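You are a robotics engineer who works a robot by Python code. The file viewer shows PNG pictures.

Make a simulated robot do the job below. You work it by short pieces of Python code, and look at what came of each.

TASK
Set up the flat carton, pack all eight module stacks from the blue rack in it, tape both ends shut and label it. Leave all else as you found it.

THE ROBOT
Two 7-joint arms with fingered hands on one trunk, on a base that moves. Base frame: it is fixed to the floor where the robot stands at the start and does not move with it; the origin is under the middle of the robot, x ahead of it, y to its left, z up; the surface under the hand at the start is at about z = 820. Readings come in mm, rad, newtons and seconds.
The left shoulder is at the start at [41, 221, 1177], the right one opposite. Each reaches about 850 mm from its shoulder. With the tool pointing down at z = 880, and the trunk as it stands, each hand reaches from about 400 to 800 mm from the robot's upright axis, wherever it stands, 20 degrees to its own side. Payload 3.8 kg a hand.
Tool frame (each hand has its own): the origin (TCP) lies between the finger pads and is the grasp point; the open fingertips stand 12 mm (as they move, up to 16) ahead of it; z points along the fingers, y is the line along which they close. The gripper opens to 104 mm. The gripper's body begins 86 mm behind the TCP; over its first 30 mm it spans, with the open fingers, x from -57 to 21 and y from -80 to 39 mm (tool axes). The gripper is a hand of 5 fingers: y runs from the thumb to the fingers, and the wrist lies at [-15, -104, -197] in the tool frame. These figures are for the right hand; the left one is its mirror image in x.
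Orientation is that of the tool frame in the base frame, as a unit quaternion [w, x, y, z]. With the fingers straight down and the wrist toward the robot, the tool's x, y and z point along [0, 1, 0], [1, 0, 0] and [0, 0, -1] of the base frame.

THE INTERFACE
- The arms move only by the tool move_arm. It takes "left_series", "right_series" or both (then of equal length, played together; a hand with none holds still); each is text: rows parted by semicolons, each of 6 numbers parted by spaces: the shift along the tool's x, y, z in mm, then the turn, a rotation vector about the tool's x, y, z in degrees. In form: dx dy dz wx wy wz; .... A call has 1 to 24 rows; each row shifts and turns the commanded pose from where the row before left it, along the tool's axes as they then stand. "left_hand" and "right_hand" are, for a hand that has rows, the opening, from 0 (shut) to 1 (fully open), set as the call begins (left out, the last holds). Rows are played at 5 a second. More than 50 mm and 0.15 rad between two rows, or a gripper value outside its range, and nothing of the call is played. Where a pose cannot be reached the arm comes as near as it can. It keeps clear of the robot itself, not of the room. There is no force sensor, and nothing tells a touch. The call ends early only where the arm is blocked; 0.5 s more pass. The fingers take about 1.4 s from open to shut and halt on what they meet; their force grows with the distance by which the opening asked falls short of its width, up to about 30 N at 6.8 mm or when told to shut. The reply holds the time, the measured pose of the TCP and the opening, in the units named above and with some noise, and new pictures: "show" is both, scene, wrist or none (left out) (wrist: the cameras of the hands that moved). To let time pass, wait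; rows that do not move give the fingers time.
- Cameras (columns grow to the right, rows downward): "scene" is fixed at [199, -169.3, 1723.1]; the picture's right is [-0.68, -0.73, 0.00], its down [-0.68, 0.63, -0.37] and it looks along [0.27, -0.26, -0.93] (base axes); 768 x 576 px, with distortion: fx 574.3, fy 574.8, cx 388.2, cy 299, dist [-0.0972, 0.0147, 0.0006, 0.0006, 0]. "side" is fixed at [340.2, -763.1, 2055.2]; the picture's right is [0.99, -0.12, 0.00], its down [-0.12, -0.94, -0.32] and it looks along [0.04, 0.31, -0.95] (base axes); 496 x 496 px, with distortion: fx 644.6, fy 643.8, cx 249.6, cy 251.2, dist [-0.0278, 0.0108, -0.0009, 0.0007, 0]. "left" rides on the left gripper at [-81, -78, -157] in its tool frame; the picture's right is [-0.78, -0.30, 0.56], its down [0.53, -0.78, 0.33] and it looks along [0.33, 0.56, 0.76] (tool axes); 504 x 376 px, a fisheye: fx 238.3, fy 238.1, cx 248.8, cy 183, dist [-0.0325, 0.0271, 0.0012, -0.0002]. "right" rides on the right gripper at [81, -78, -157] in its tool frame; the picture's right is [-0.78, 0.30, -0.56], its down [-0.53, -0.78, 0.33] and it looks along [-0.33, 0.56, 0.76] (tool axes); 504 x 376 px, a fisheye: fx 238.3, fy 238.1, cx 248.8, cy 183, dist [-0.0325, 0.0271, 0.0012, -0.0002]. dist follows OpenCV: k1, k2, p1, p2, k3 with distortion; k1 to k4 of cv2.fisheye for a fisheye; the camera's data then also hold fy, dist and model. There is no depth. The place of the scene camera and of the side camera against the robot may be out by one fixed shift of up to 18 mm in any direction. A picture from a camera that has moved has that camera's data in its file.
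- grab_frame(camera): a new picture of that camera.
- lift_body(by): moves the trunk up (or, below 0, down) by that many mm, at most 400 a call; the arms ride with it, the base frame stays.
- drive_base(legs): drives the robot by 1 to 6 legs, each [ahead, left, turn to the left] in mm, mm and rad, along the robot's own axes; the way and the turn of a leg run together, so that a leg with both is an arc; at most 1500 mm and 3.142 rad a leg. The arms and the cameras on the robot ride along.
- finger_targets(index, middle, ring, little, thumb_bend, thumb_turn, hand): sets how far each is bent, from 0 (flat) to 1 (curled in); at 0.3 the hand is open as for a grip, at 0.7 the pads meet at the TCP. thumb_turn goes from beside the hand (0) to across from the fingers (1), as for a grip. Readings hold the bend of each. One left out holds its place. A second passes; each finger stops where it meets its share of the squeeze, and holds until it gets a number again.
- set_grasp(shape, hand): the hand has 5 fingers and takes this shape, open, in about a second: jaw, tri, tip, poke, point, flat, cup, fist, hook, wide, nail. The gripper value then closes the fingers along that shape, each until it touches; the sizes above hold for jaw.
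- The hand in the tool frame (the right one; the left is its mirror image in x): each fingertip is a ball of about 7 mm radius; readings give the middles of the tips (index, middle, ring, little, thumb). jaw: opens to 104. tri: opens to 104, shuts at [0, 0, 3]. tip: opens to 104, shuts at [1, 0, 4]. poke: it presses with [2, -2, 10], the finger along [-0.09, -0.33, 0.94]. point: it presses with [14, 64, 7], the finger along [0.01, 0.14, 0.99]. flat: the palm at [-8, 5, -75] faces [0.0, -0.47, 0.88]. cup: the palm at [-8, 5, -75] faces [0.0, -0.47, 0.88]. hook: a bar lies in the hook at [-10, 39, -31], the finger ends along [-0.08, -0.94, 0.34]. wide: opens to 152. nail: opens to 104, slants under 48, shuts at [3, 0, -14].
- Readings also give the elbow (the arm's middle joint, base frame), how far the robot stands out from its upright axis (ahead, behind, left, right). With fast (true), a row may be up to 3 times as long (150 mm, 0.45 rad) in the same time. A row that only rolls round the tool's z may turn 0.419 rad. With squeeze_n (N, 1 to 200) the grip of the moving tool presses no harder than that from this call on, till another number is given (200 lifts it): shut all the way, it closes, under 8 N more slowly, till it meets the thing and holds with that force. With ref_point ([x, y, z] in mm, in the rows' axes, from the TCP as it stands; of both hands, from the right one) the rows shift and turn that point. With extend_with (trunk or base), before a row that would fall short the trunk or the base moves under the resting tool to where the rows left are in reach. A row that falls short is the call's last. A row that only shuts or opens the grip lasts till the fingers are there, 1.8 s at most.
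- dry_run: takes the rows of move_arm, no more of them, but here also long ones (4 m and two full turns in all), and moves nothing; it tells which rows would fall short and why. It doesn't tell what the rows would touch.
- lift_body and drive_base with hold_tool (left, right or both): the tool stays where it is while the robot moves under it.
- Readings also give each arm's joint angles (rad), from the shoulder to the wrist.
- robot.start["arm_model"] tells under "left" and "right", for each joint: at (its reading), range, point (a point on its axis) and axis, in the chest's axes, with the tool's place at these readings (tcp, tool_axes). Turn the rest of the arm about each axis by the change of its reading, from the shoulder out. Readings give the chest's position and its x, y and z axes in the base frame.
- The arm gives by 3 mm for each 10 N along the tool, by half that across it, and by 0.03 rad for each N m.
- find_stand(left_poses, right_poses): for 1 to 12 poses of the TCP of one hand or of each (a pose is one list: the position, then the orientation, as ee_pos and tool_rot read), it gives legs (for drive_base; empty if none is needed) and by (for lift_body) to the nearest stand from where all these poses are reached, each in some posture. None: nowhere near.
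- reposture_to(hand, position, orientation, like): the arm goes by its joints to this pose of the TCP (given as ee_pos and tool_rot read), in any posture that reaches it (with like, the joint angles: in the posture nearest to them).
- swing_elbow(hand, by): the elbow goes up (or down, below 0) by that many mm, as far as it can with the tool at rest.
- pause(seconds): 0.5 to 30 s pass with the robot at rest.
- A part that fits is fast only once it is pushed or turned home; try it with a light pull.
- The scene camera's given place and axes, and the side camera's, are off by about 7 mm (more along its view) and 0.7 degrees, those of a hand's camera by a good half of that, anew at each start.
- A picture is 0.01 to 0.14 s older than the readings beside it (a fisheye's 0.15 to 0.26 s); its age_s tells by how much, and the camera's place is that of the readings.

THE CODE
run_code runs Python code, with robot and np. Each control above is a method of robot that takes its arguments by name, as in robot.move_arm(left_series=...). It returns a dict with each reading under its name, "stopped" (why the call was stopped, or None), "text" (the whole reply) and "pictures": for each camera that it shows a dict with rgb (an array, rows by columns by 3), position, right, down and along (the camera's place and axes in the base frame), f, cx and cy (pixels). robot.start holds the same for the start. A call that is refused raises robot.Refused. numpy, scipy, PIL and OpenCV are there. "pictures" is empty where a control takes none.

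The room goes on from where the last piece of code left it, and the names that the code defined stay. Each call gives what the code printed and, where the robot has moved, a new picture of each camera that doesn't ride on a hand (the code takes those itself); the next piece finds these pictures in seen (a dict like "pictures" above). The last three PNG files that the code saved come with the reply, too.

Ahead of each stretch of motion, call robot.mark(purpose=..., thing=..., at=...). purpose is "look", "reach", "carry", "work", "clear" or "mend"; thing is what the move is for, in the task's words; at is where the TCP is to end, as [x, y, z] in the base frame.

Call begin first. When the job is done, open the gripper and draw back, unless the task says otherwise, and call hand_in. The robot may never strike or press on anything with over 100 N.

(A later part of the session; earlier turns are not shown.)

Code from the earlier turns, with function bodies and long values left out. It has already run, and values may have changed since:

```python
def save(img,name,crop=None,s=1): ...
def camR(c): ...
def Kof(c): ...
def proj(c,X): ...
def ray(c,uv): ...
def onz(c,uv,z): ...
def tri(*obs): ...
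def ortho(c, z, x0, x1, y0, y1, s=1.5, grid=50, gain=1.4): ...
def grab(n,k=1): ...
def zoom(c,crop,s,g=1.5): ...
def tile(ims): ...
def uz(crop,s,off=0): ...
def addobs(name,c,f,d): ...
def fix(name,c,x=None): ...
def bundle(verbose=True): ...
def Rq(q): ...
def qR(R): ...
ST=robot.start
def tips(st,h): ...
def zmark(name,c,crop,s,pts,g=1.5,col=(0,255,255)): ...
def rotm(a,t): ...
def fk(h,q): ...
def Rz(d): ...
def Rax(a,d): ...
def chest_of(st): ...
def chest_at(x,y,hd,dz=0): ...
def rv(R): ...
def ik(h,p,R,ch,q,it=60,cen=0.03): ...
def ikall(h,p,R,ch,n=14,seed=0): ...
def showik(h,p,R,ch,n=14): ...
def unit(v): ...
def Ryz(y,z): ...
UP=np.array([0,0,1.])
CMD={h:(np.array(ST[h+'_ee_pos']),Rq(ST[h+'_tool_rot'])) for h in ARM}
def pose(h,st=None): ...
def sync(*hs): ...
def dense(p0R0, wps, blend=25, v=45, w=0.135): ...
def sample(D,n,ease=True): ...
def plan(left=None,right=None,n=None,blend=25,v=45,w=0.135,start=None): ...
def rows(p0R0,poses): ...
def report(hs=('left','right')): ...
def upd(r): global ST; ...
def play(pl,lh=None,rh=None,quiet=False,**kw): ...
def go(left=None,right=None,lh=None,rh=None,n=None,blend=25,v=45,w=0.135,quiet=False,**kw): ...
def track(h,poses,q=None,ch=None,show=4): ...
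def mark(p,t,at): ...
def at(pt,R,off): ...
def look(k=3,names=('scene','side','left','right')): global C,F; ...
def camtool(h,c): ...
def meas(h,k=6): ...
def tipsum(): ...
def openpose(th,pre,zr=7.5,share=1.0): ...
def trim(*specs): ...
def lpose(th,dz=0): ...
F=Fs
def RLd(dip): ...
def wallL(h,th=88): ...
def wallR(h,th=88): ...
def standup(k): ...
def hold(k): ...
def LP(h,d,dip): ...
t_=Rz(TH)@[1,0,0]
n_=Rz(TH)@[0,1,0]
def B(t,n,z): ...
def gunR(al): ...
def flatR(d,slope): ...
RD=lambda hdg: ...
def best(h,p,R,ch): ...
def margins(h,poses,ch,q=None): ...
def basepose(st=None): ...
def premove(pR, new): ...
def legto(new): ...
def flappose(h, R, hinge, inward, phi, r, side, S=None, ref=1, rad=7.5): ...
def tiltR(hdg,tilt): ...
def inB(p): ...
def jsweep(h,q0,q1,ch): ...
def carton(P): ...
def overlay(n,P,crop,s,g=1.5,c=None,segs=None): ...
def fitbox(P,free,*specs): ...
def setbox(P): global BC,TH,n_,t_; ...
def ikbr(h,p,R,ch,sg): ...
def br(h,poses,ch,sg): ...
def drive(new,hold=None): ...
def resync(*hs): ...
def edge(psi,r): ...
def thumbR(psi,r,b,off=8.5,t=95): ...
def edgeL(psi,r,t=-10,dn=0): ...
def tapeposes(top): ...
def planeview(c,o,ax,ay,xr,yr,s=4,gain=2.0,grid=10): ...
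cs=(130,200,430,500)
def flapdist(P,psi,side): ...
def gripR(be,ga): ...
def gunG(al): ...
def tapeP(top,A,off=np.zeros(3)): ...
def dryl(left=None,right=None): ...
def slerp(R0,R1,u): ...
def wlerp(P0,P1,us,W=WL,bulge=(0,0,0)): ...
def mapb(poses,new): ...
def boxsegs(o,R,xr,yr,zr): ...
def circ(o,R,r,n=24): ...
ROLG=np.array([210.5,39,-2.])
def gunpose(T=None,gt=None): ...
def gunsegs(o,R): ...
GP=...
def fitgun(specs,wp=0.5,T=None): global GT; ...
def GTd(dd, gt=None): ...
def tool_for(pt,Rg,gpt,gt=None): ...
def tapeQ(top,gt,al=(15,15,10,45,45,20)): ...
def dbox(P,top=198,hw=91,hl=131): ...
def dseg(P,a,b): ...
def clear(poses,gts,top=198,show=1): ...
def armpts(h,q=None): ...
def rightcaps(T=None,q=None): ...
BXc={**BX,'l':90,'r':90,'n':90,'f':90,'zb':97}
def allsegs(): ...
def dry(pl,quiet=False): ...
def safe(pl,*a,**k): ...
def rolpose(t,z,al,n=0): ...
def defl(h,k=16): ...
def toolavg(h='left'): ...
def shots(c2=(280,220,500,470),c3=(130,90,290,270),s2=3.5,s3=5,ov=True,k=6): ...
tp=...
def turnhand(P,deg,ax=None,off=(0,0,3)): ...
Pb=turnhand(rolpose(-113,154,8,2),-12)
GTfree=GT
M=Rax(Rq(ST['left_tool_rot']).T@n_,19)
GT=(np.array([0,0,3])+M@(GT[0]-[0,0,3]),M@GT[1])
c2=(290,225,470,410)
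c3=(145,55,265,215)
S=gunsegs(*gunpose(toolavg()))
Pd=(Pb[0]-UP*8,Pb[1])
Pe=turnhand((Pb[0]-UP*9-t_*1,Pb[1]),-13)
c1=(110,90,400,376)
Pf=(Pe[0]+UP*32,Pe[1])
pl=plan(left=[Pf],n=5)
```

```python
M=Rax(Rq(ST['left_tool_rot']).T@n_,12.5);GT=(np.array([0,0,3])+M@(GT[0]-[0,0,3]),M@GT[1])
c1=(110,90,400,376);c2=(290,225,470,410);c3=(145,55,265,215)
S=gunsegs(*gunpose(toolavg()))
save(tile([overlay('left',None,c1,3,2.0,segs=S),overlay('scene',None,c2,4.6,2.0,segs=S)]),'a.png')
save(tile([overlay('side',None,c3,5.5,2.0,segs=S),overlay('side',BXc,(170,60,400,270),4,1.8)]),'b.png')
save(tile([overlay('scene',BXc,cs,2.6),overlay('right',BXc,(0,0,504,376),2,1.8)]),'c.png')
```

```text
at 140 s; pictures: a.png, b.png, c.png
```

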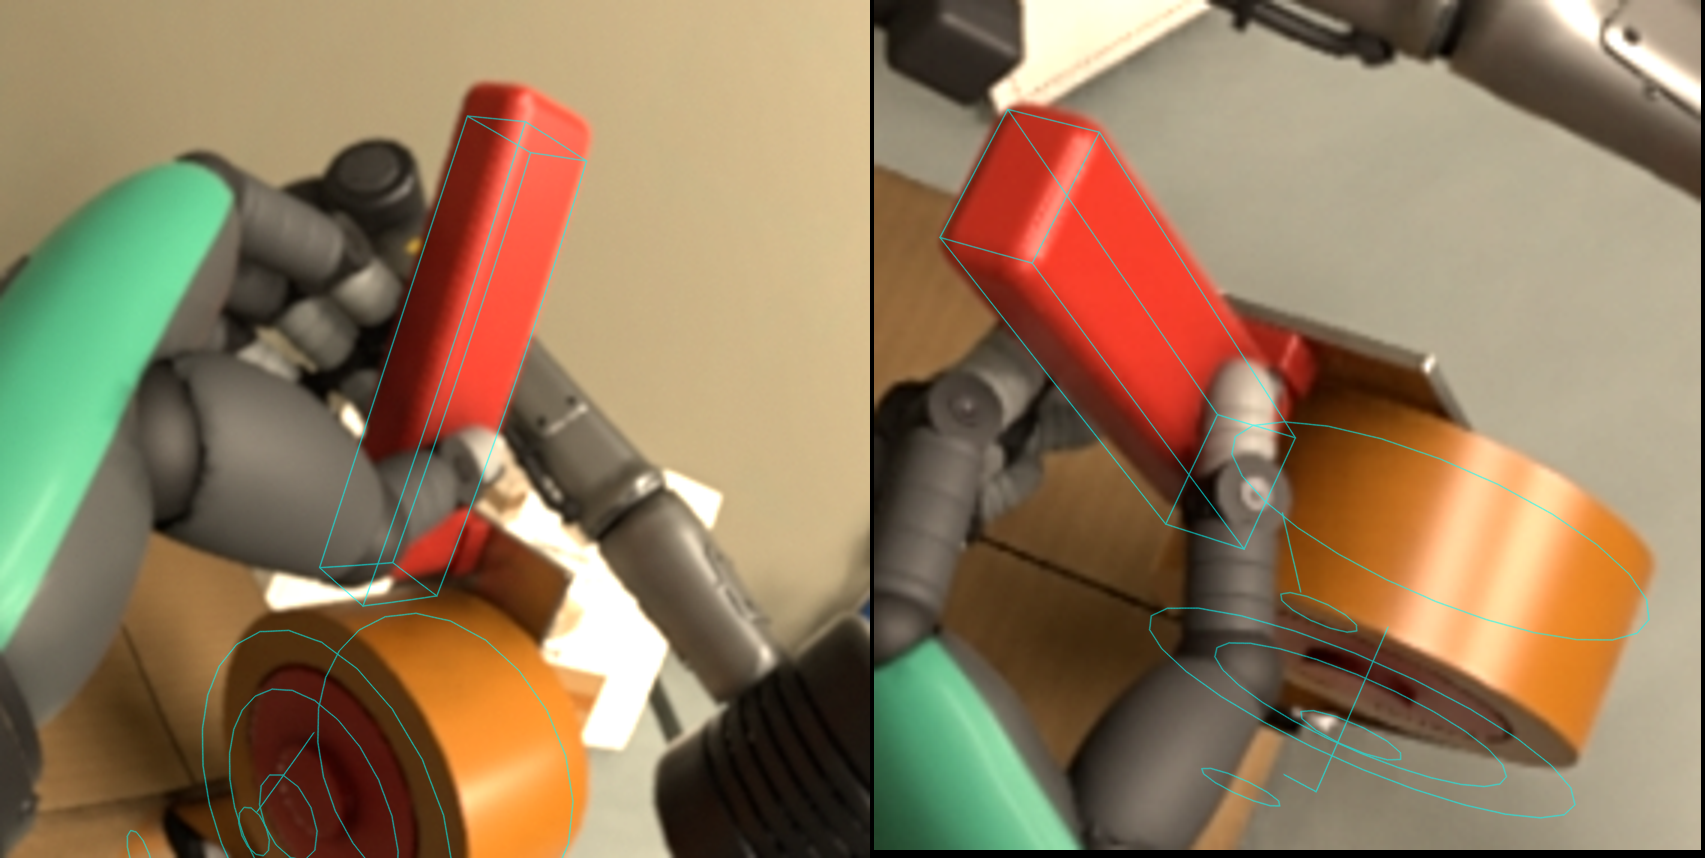

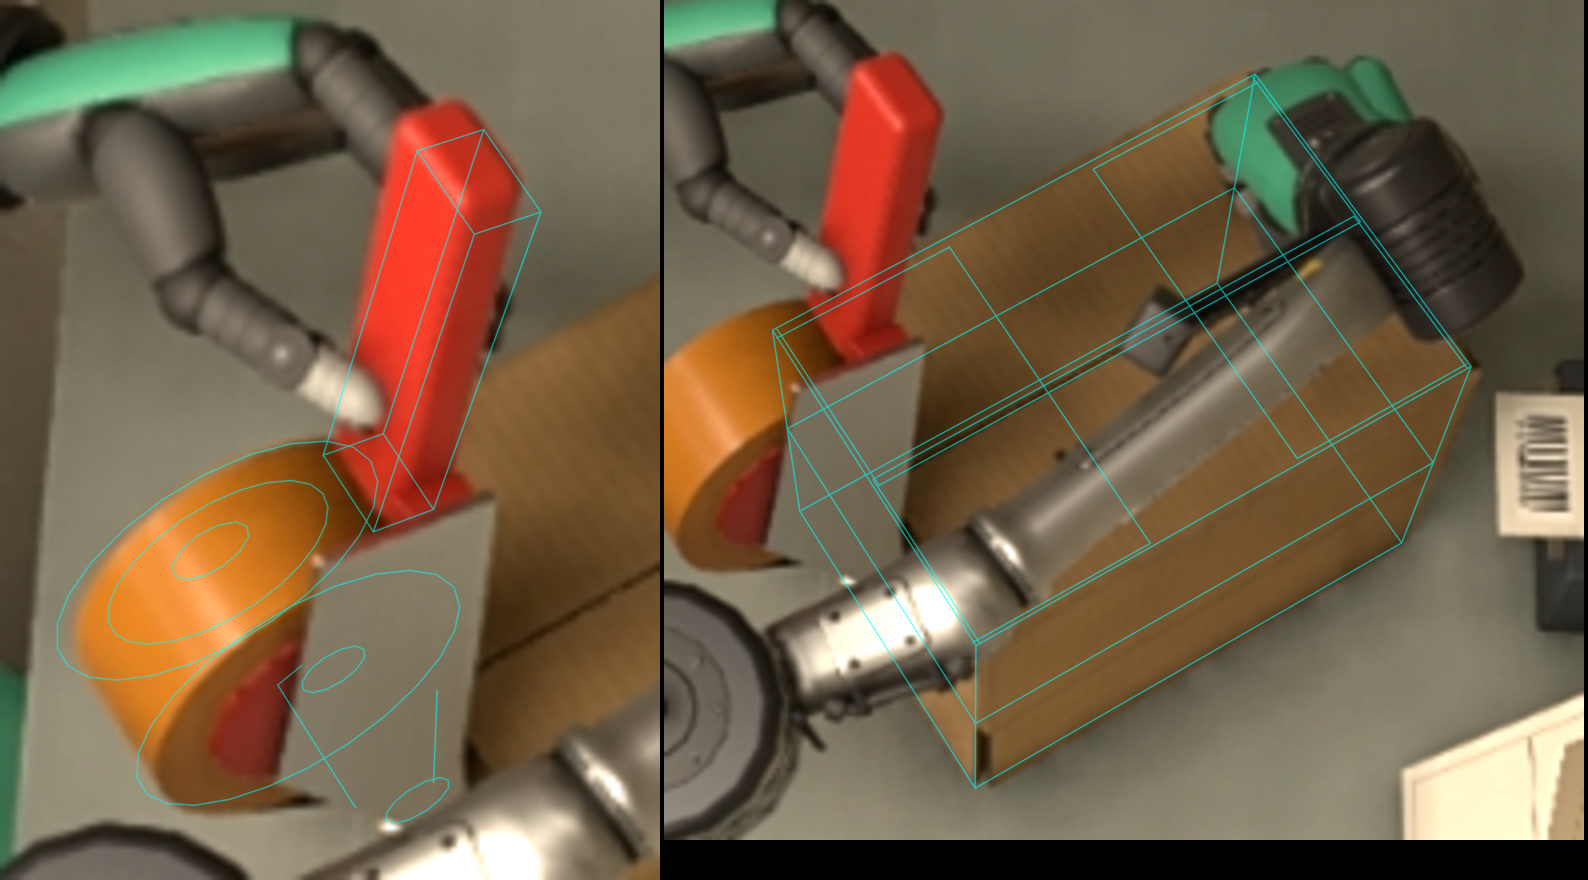

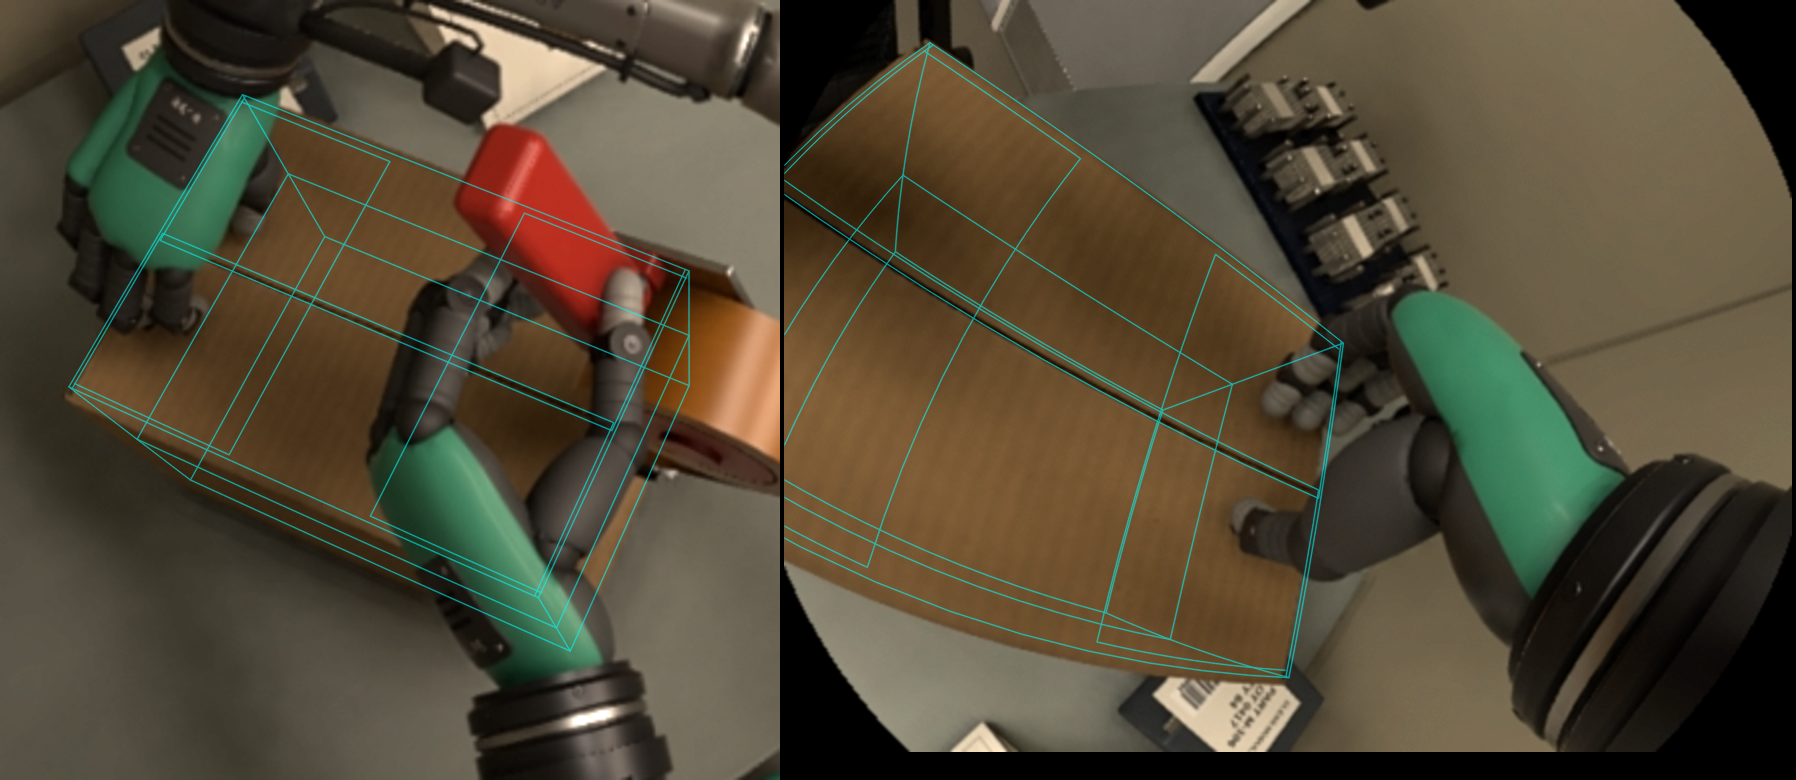

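```python
GP['blb']=np.array([197,15,23.]);GP['rol']=np.array([210.5,39,-28.5])
o,R=fitgun([('left',uz(c1,3,0),{'knob':(305,790),'tail':(528,112),'rol':(178,838)}),('scene',uz(c2,4.6,874),{'tail':(1018,178),'knob':(1357,688),'rol':(1262,712)}),('side',uz(c3,5.5,0),{'tail':(457,152),'blb':(392,826)})],wp=0.1,T=toolavg())
S=gunsegs(o,R);print(inB(o+R@ROLG),[np.array([v@t_,v@n_,v[2]]).round(3).tolist() for v in R.T])
save(tile([overlay('left',None,c1,3,2.0,segs=S),overlay('scene',None,c2,4.6,2.0,segs=S),overlay('side',None,c3,5.5,2.0,segs=S)]),'a.png')
save(planeview(F['left'],B(-130,0,0),-n_,-UP,(-100,60),(-215,-110),6,3.0),'b.png')
```

```text
shift [-6.6 -1.7  1.5] rot(gun axes) [ 2.2 -3.9  0.9] resid [3.  1.7 1.8 2.4 2.1 2.1 2.4 0.1]
tips in gun [[-13.5, 13.1, 4.4], [5.9, 15.0, -0.9], [18.7, 22.3, -9.3], [24.1, 33.8, -23.5], [5.0, -14.8, 2.3]]
[-143.1  -14.3  182.9] [[-0.264, -0.066, -0.962], [0.964, -0.038, -0.262], [-0.019, -0.997, 0.074]]
at 140 s; pictures: b.png
```

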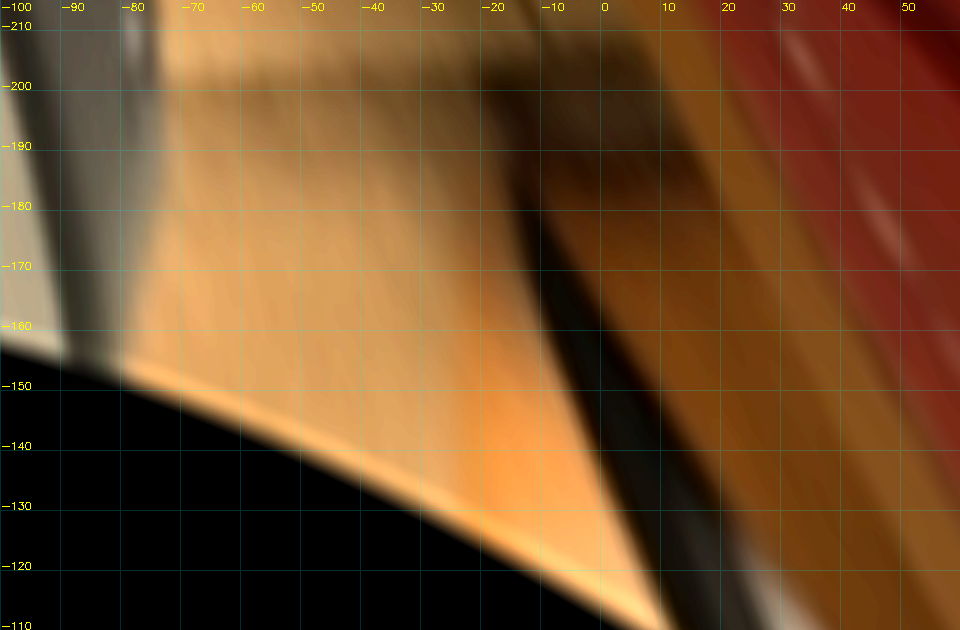

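```python
Tavg=toolavg();oc,Rc=gunpose(Tavg)
# use the commanded pose as reference: gun frame relative to the commanded tool under the present load
GTc=(CMD['left'][1].T@(oc-CMD['left'][0]),CMD['left'][1].T@Rc)
def rolc(t,z,al,n=0,tilt=0): return tool_for(B(t,n,z),Rax(t_,tilt)@gunR(al),ROLG,GTc)
print(inB(oc+Rc@ROLG),inB(CMD['left'][0]),inB(rolc(-143,183,15.3,-14,-4)[0]))
Wp=[rolc(-143,198,15,-8,-2),rolc(-143,208,14,-4,0),rolc(-135,210,12,-2,0),rolc(-124,206.5,10,0,0),rolc(-108,205,7,0,0)]
pl=plan(left=Wp,n=12,blend=2)
mark('work','roll the tape over the near edge onto the seam',Wp[-1][0])
safe(pl)
go(left=[CMD['left']],quiet=True)
defl('left');defl('right');print(ST['left_fingertips'],ST['left_width'])
look(6);S=gunsegs(*gunpose(toolavg()))
c2=(250,200,470,420);c3=(145,35,285,235)
save(tile([overlay('left',None,c1,3,2.0,segs=S),overlay('scene',None,c2,4,2.0,segs=S)]),'a.png')
save(tile([overlay('side',None,c3,4.5,2.0,segs=S),overlay('right',None,(0,0,260,220),4,2.0,segs=S)]),'b.png')
```

```text
[-143.1  -14.3  182.9] [-122.3    0.2  393.7] [-122.3    0.   393.8]
left tcp [ 370.1 -265.4 1236.2] err [-0.7 -0.2 -1.4] rot [-0.3  0.3 -0. ] w 14.4 q [1.56, 0.4, -1.35, 2.4, -0.08, -1.59, 2.33]
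left give mm(t,n,z) [-1.7 -0.1 -1.5] deg about(t,n,z) [-0.1  0.4  0.1]
right give mm(t,n,z) [0.4 1.9 2.9] deg about(t,n,z) [ 0.1 -0.1  0.1]
[[-6.6, 16.3, 4.4], [9.7, 12.5, 3.6], [28.4, 10.1, -1.1], [41.9, 12.1, -11.8], [0.4, -16.3, 2.8]] 14.5
at 144 s; pictures: scene, side, a.png, b.png
```

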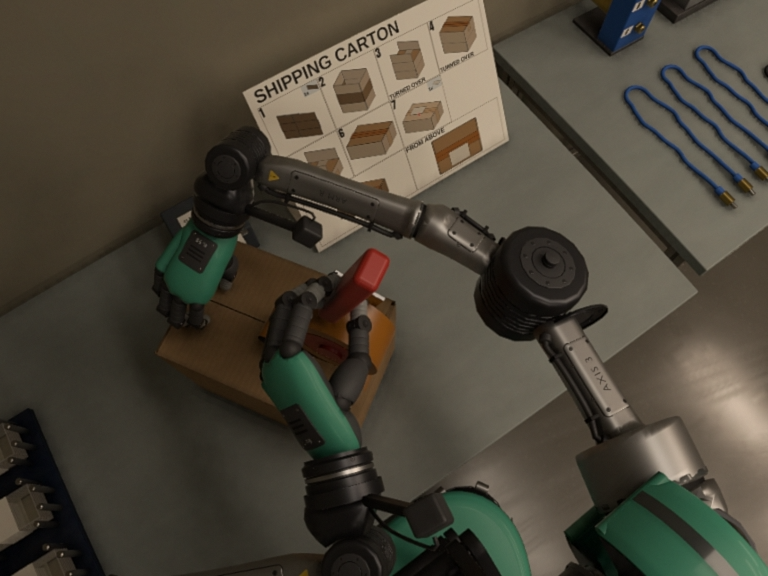

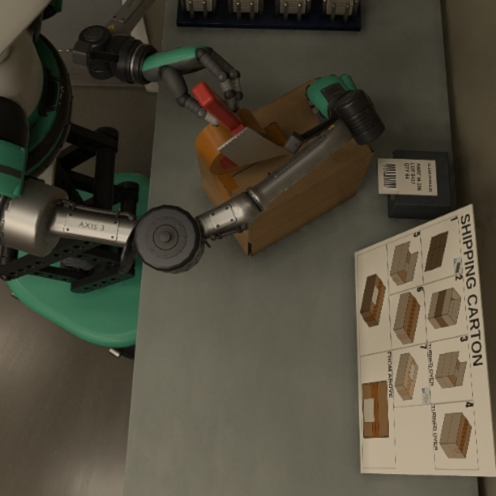

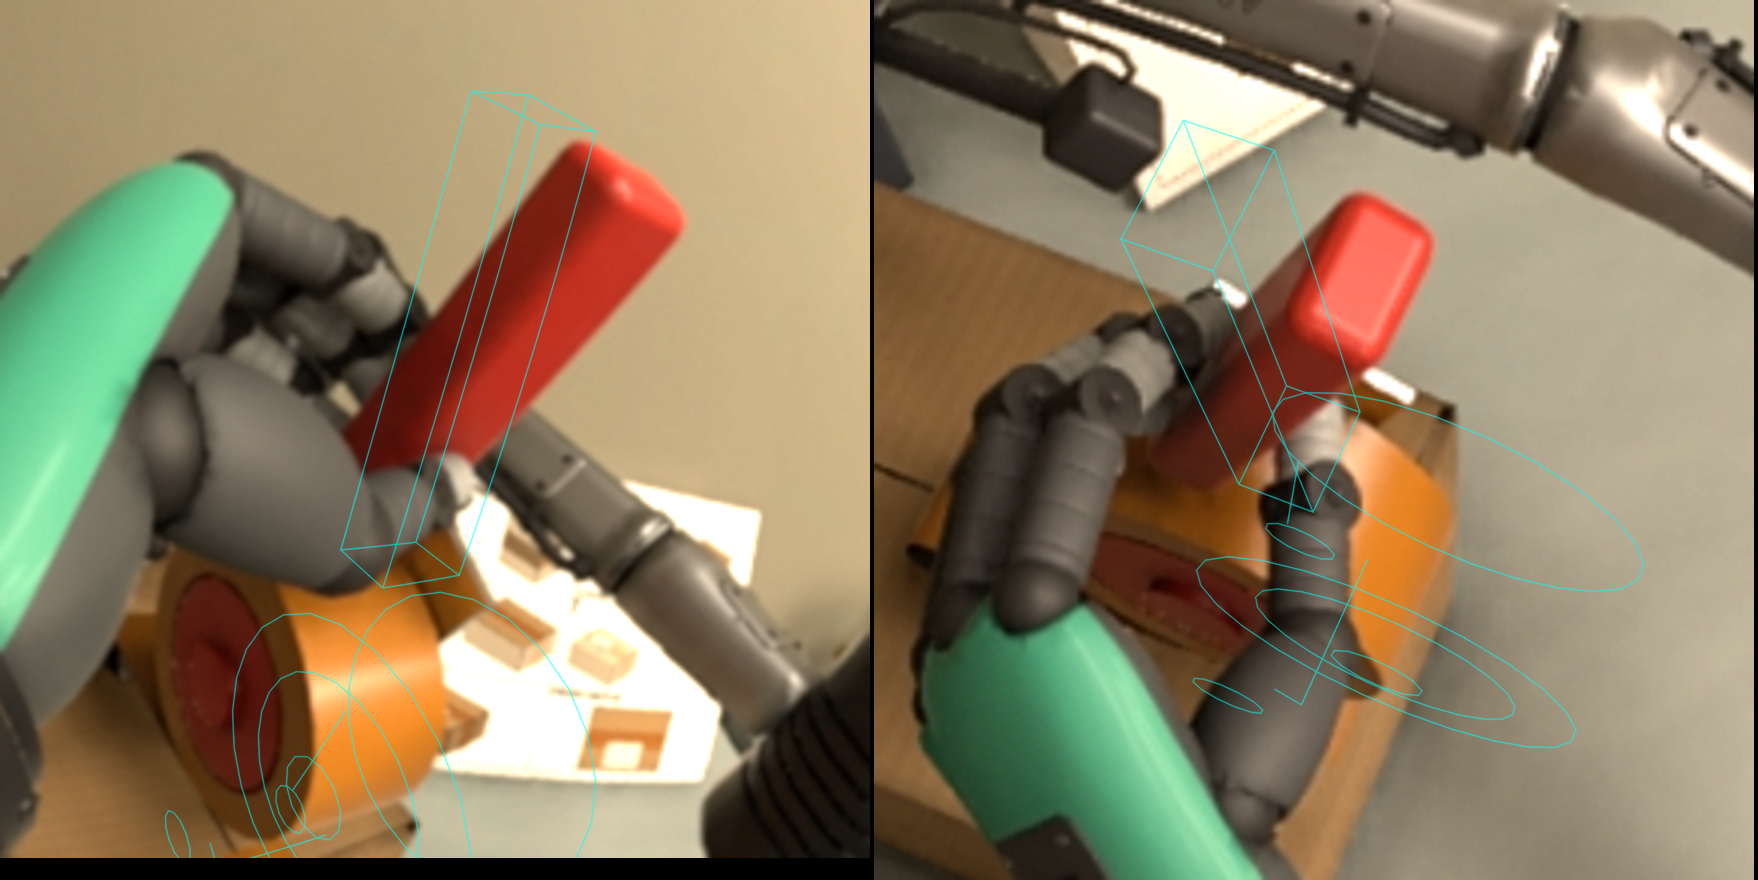

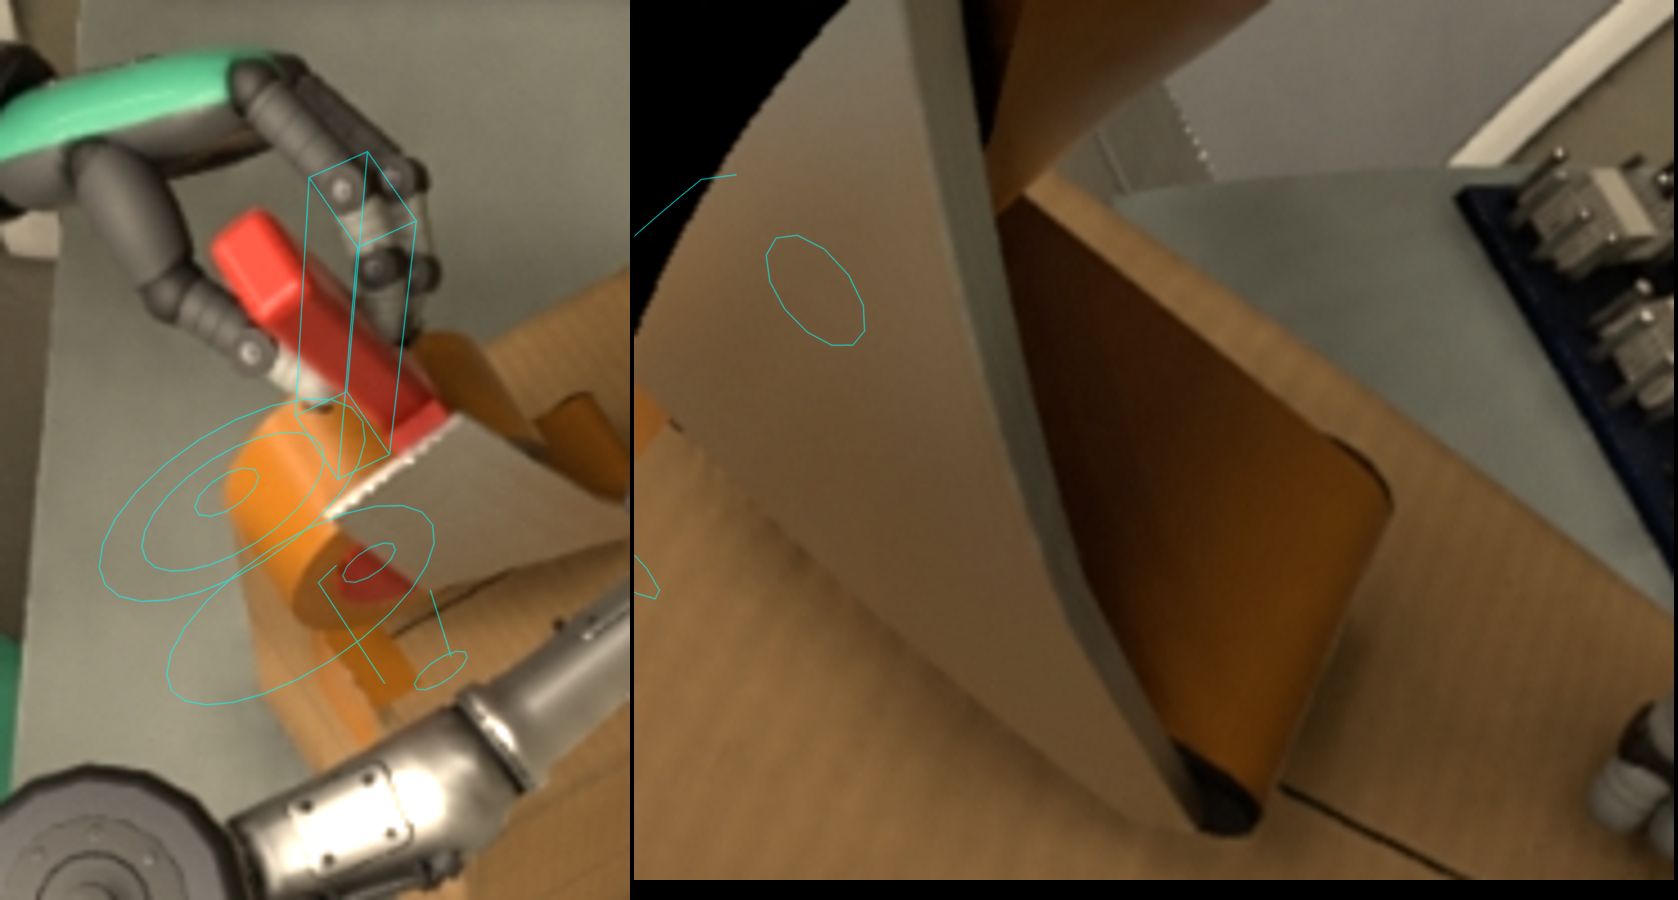

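```python
look(10)
save(tile([zoom(F['side'],(190,120,300,230),8,2.0),zoom(F['left'],(120,270,260,376),6.5,2.6)]),'a.png')
save(tile([zoom(F['scene'],(245,300,405,420),6,2.4),zoom(F['right'],(0,60,220,260),3.6,2.6)]),'b.png')
```

```text
at 144 s; pictures: a.png, b.png
```

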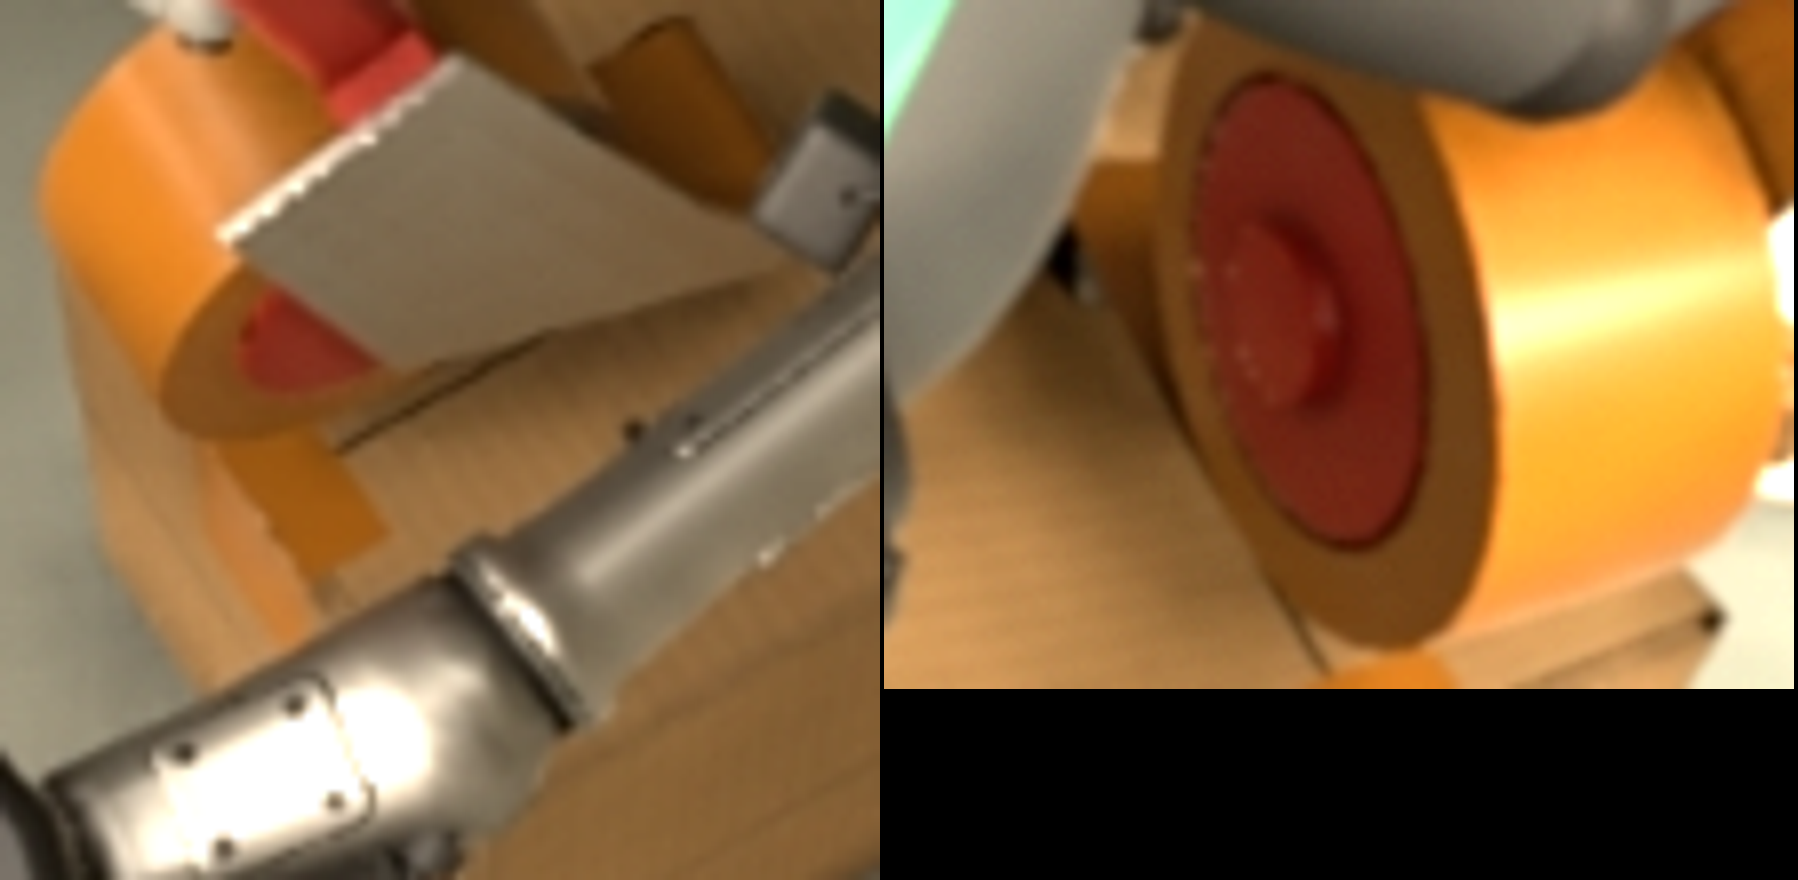

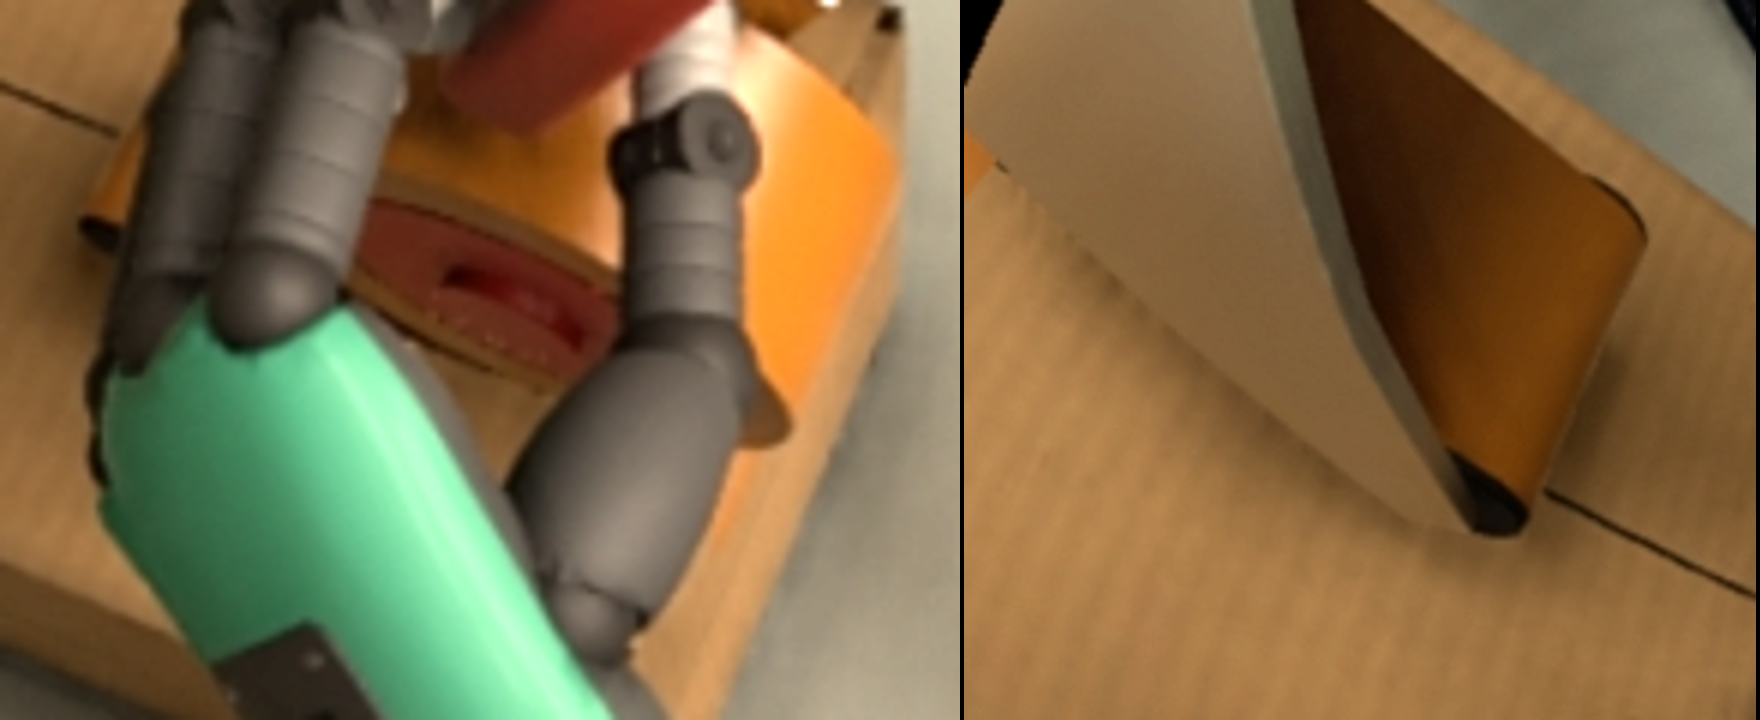

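```python
GTload=GT;GT=GTfree
c1=(110,90,400,376);c2=(250,230,420,400);c3=(170,65,310,200);c4=(0,0,220,240)
S=gunsegs(*gunpose(toolavg()))
save(tile([overlay('left',None,c1,3,2.0,segs=S),overlay('scene',None,c2,5,2.0,segs=S)]),'a.png')
save(tile([overlay('side',None,c3,6,2.0,segs=S),overlay('right',None,c4,3.5,2.2,segs=S)]),'b.png')
```

```text
at 144 s; pictures: a.png, b.png
```

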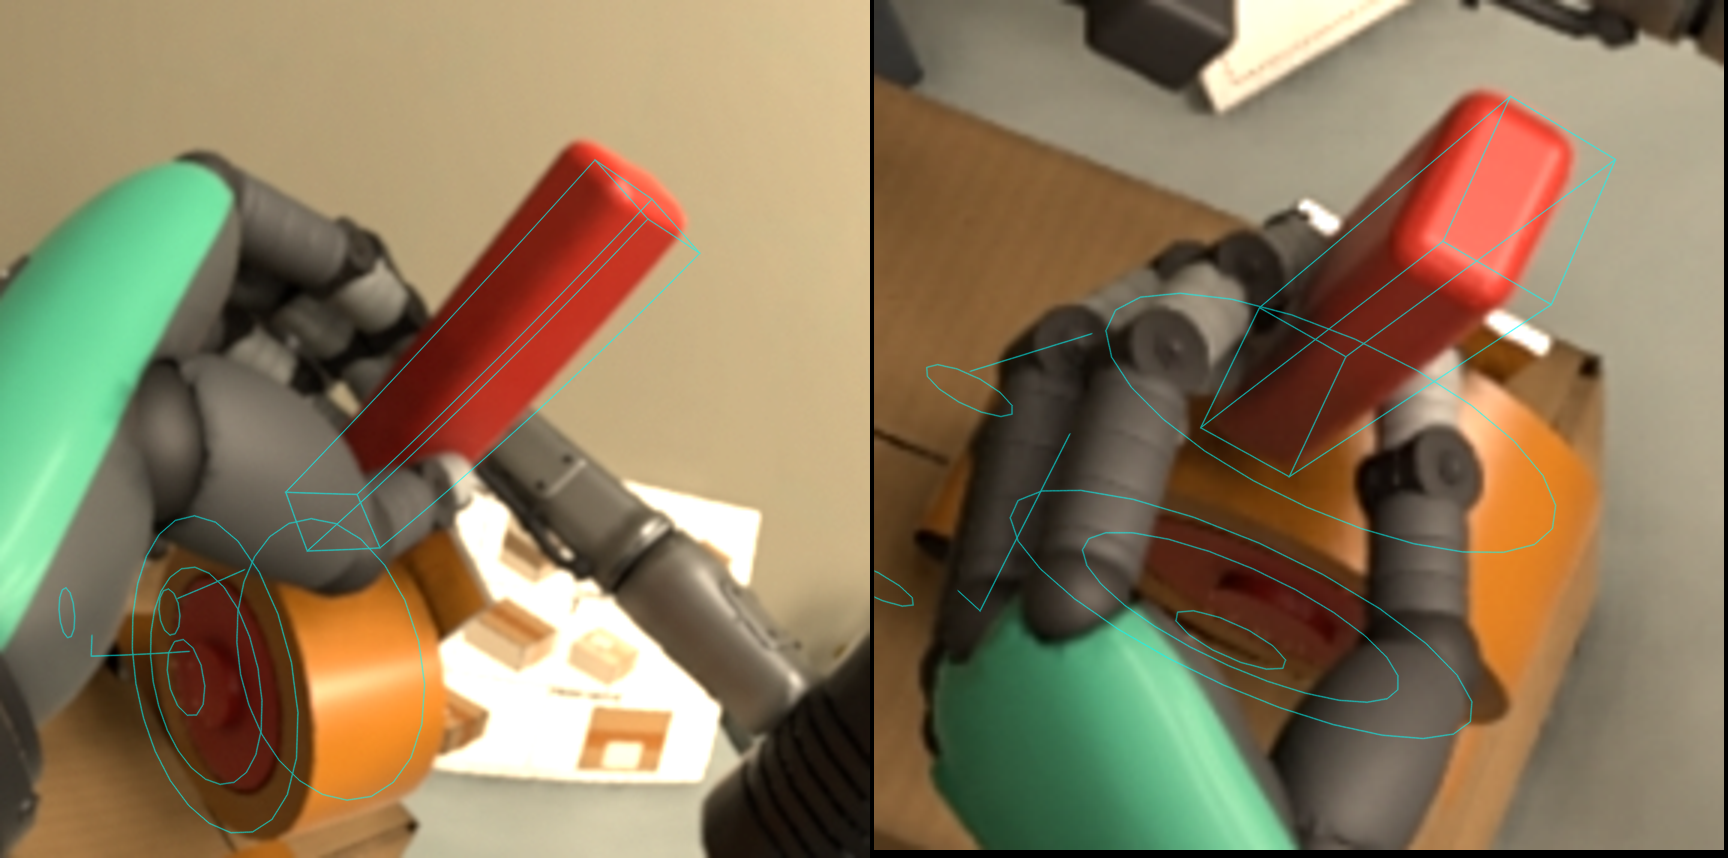

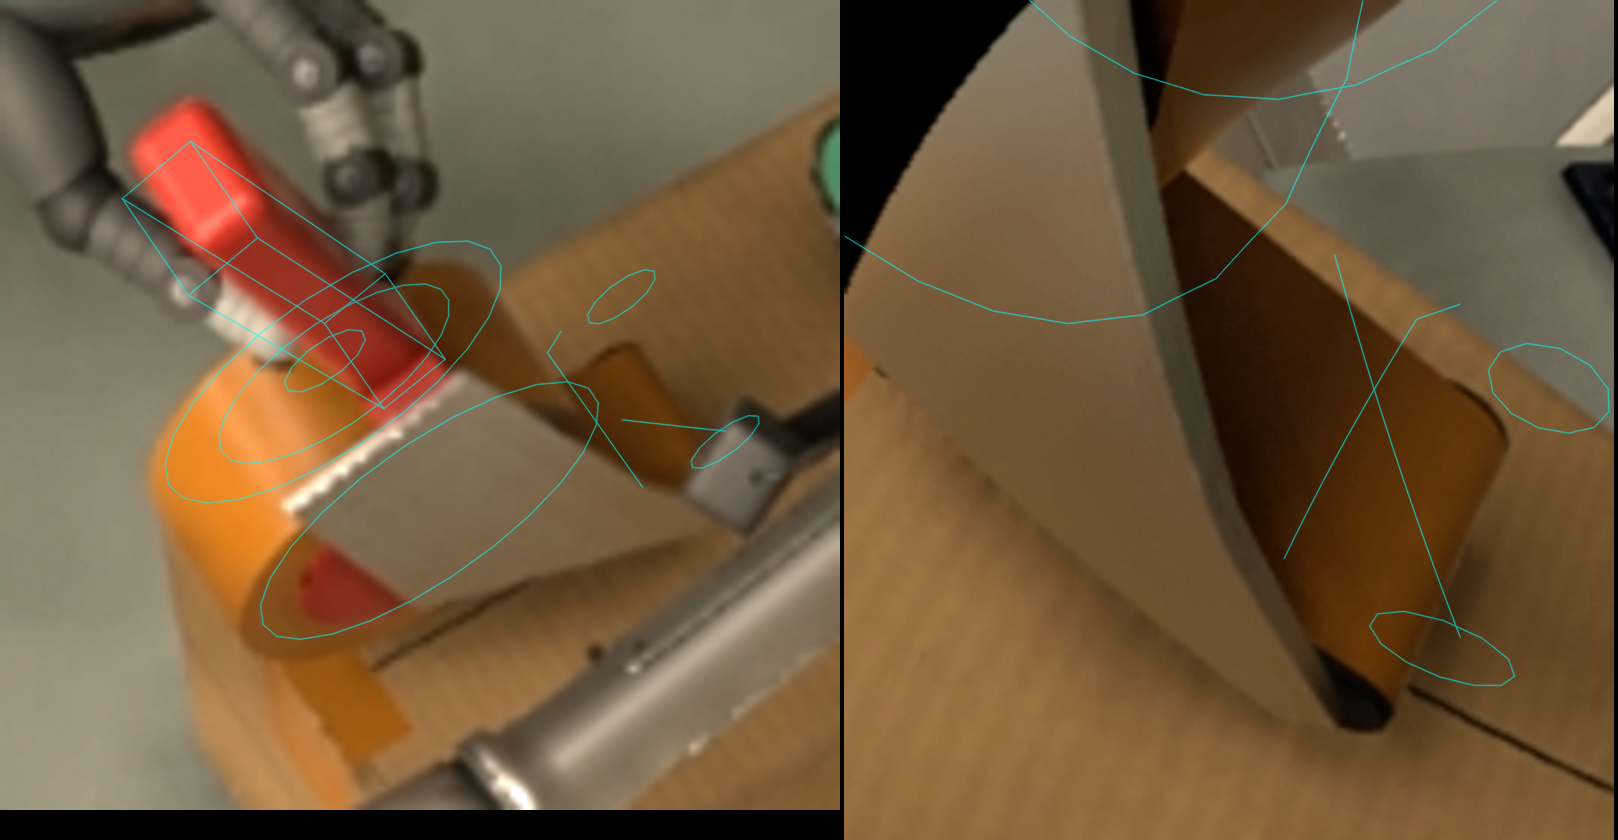

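```python
o,R=fitgun([('left',uz(c1,3,0),{'knob':(208,668),'tail':(632,185)}),('scene',uz(c2,5,874),{'tail':(1482,198),'knob':(1272,613),'rol':(945,548)}),('side',uz(c3,6,0),{'tail':(192,162),'rol':(606,358)}),('right',uz(c4,3.5,844),{'rolb':(1343,700),'rol':(1466,415)})],wp=0.1,T=toolavg())
S=gunsegs(o,R);print(inB(o+R@ROLG),[np.array([v@t_,v@n_,v[2]]).round(3).tolist() for v in R.T])
save(tile([overlay('left',None,c1,3,2.0,segs=S),overlay('scene',None,c2,5,2.0,segs=S)]),'a.png')
save(tile([overlay('side',None,c3,6,2.0,segs=S),overlay('right',None,c4,3.5,2.2,segs=S)]),'b.png')
for nm,g in(('free0',GTfree),('load',GTload),('now',GT)):
    print(nm,(g[0]+g[1]@ROLG).round(1),np.degrees(rv(GTfree[1].T@g[1])).round(1),(g[1].T@([0,0,3]-g[0])).round(1))
```

```text
shift [-5.1  2.6 -0.7] rot(gun axes) [-0.4 -3.5 -3.7] resid [5.4 5.1 0.8 1.9 1.9 1.8 2.9 0.7 1.3]
tips in gun [[-5.9, 14.4, 6.5], [10.1, 13.8, 1.5], [27.1, 14.9, -7.8], [36.8, 19.3, -21.5], [6.6, -16.3, 2.2]]
[ -6.6   4.7 236.1] [[0.361, 0.014, -0.932], [0.932, 0.008, 0.362], [0.012, -1.0, -0.01]]
free0 [212.8  10.4  40.4] [0. 0. 0.] [-2.4  0.9  2.8]
load [178.2 -97.8  53.1] [  1.   -4.5 -30.5] [4.3 2.6 0.9]
now [205.8  -0.1  51.6] [-0.4 -3.5 -3.7] [ 3.  -1.5  3.3]
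at 144 s; pictures: a.png, b.png
```

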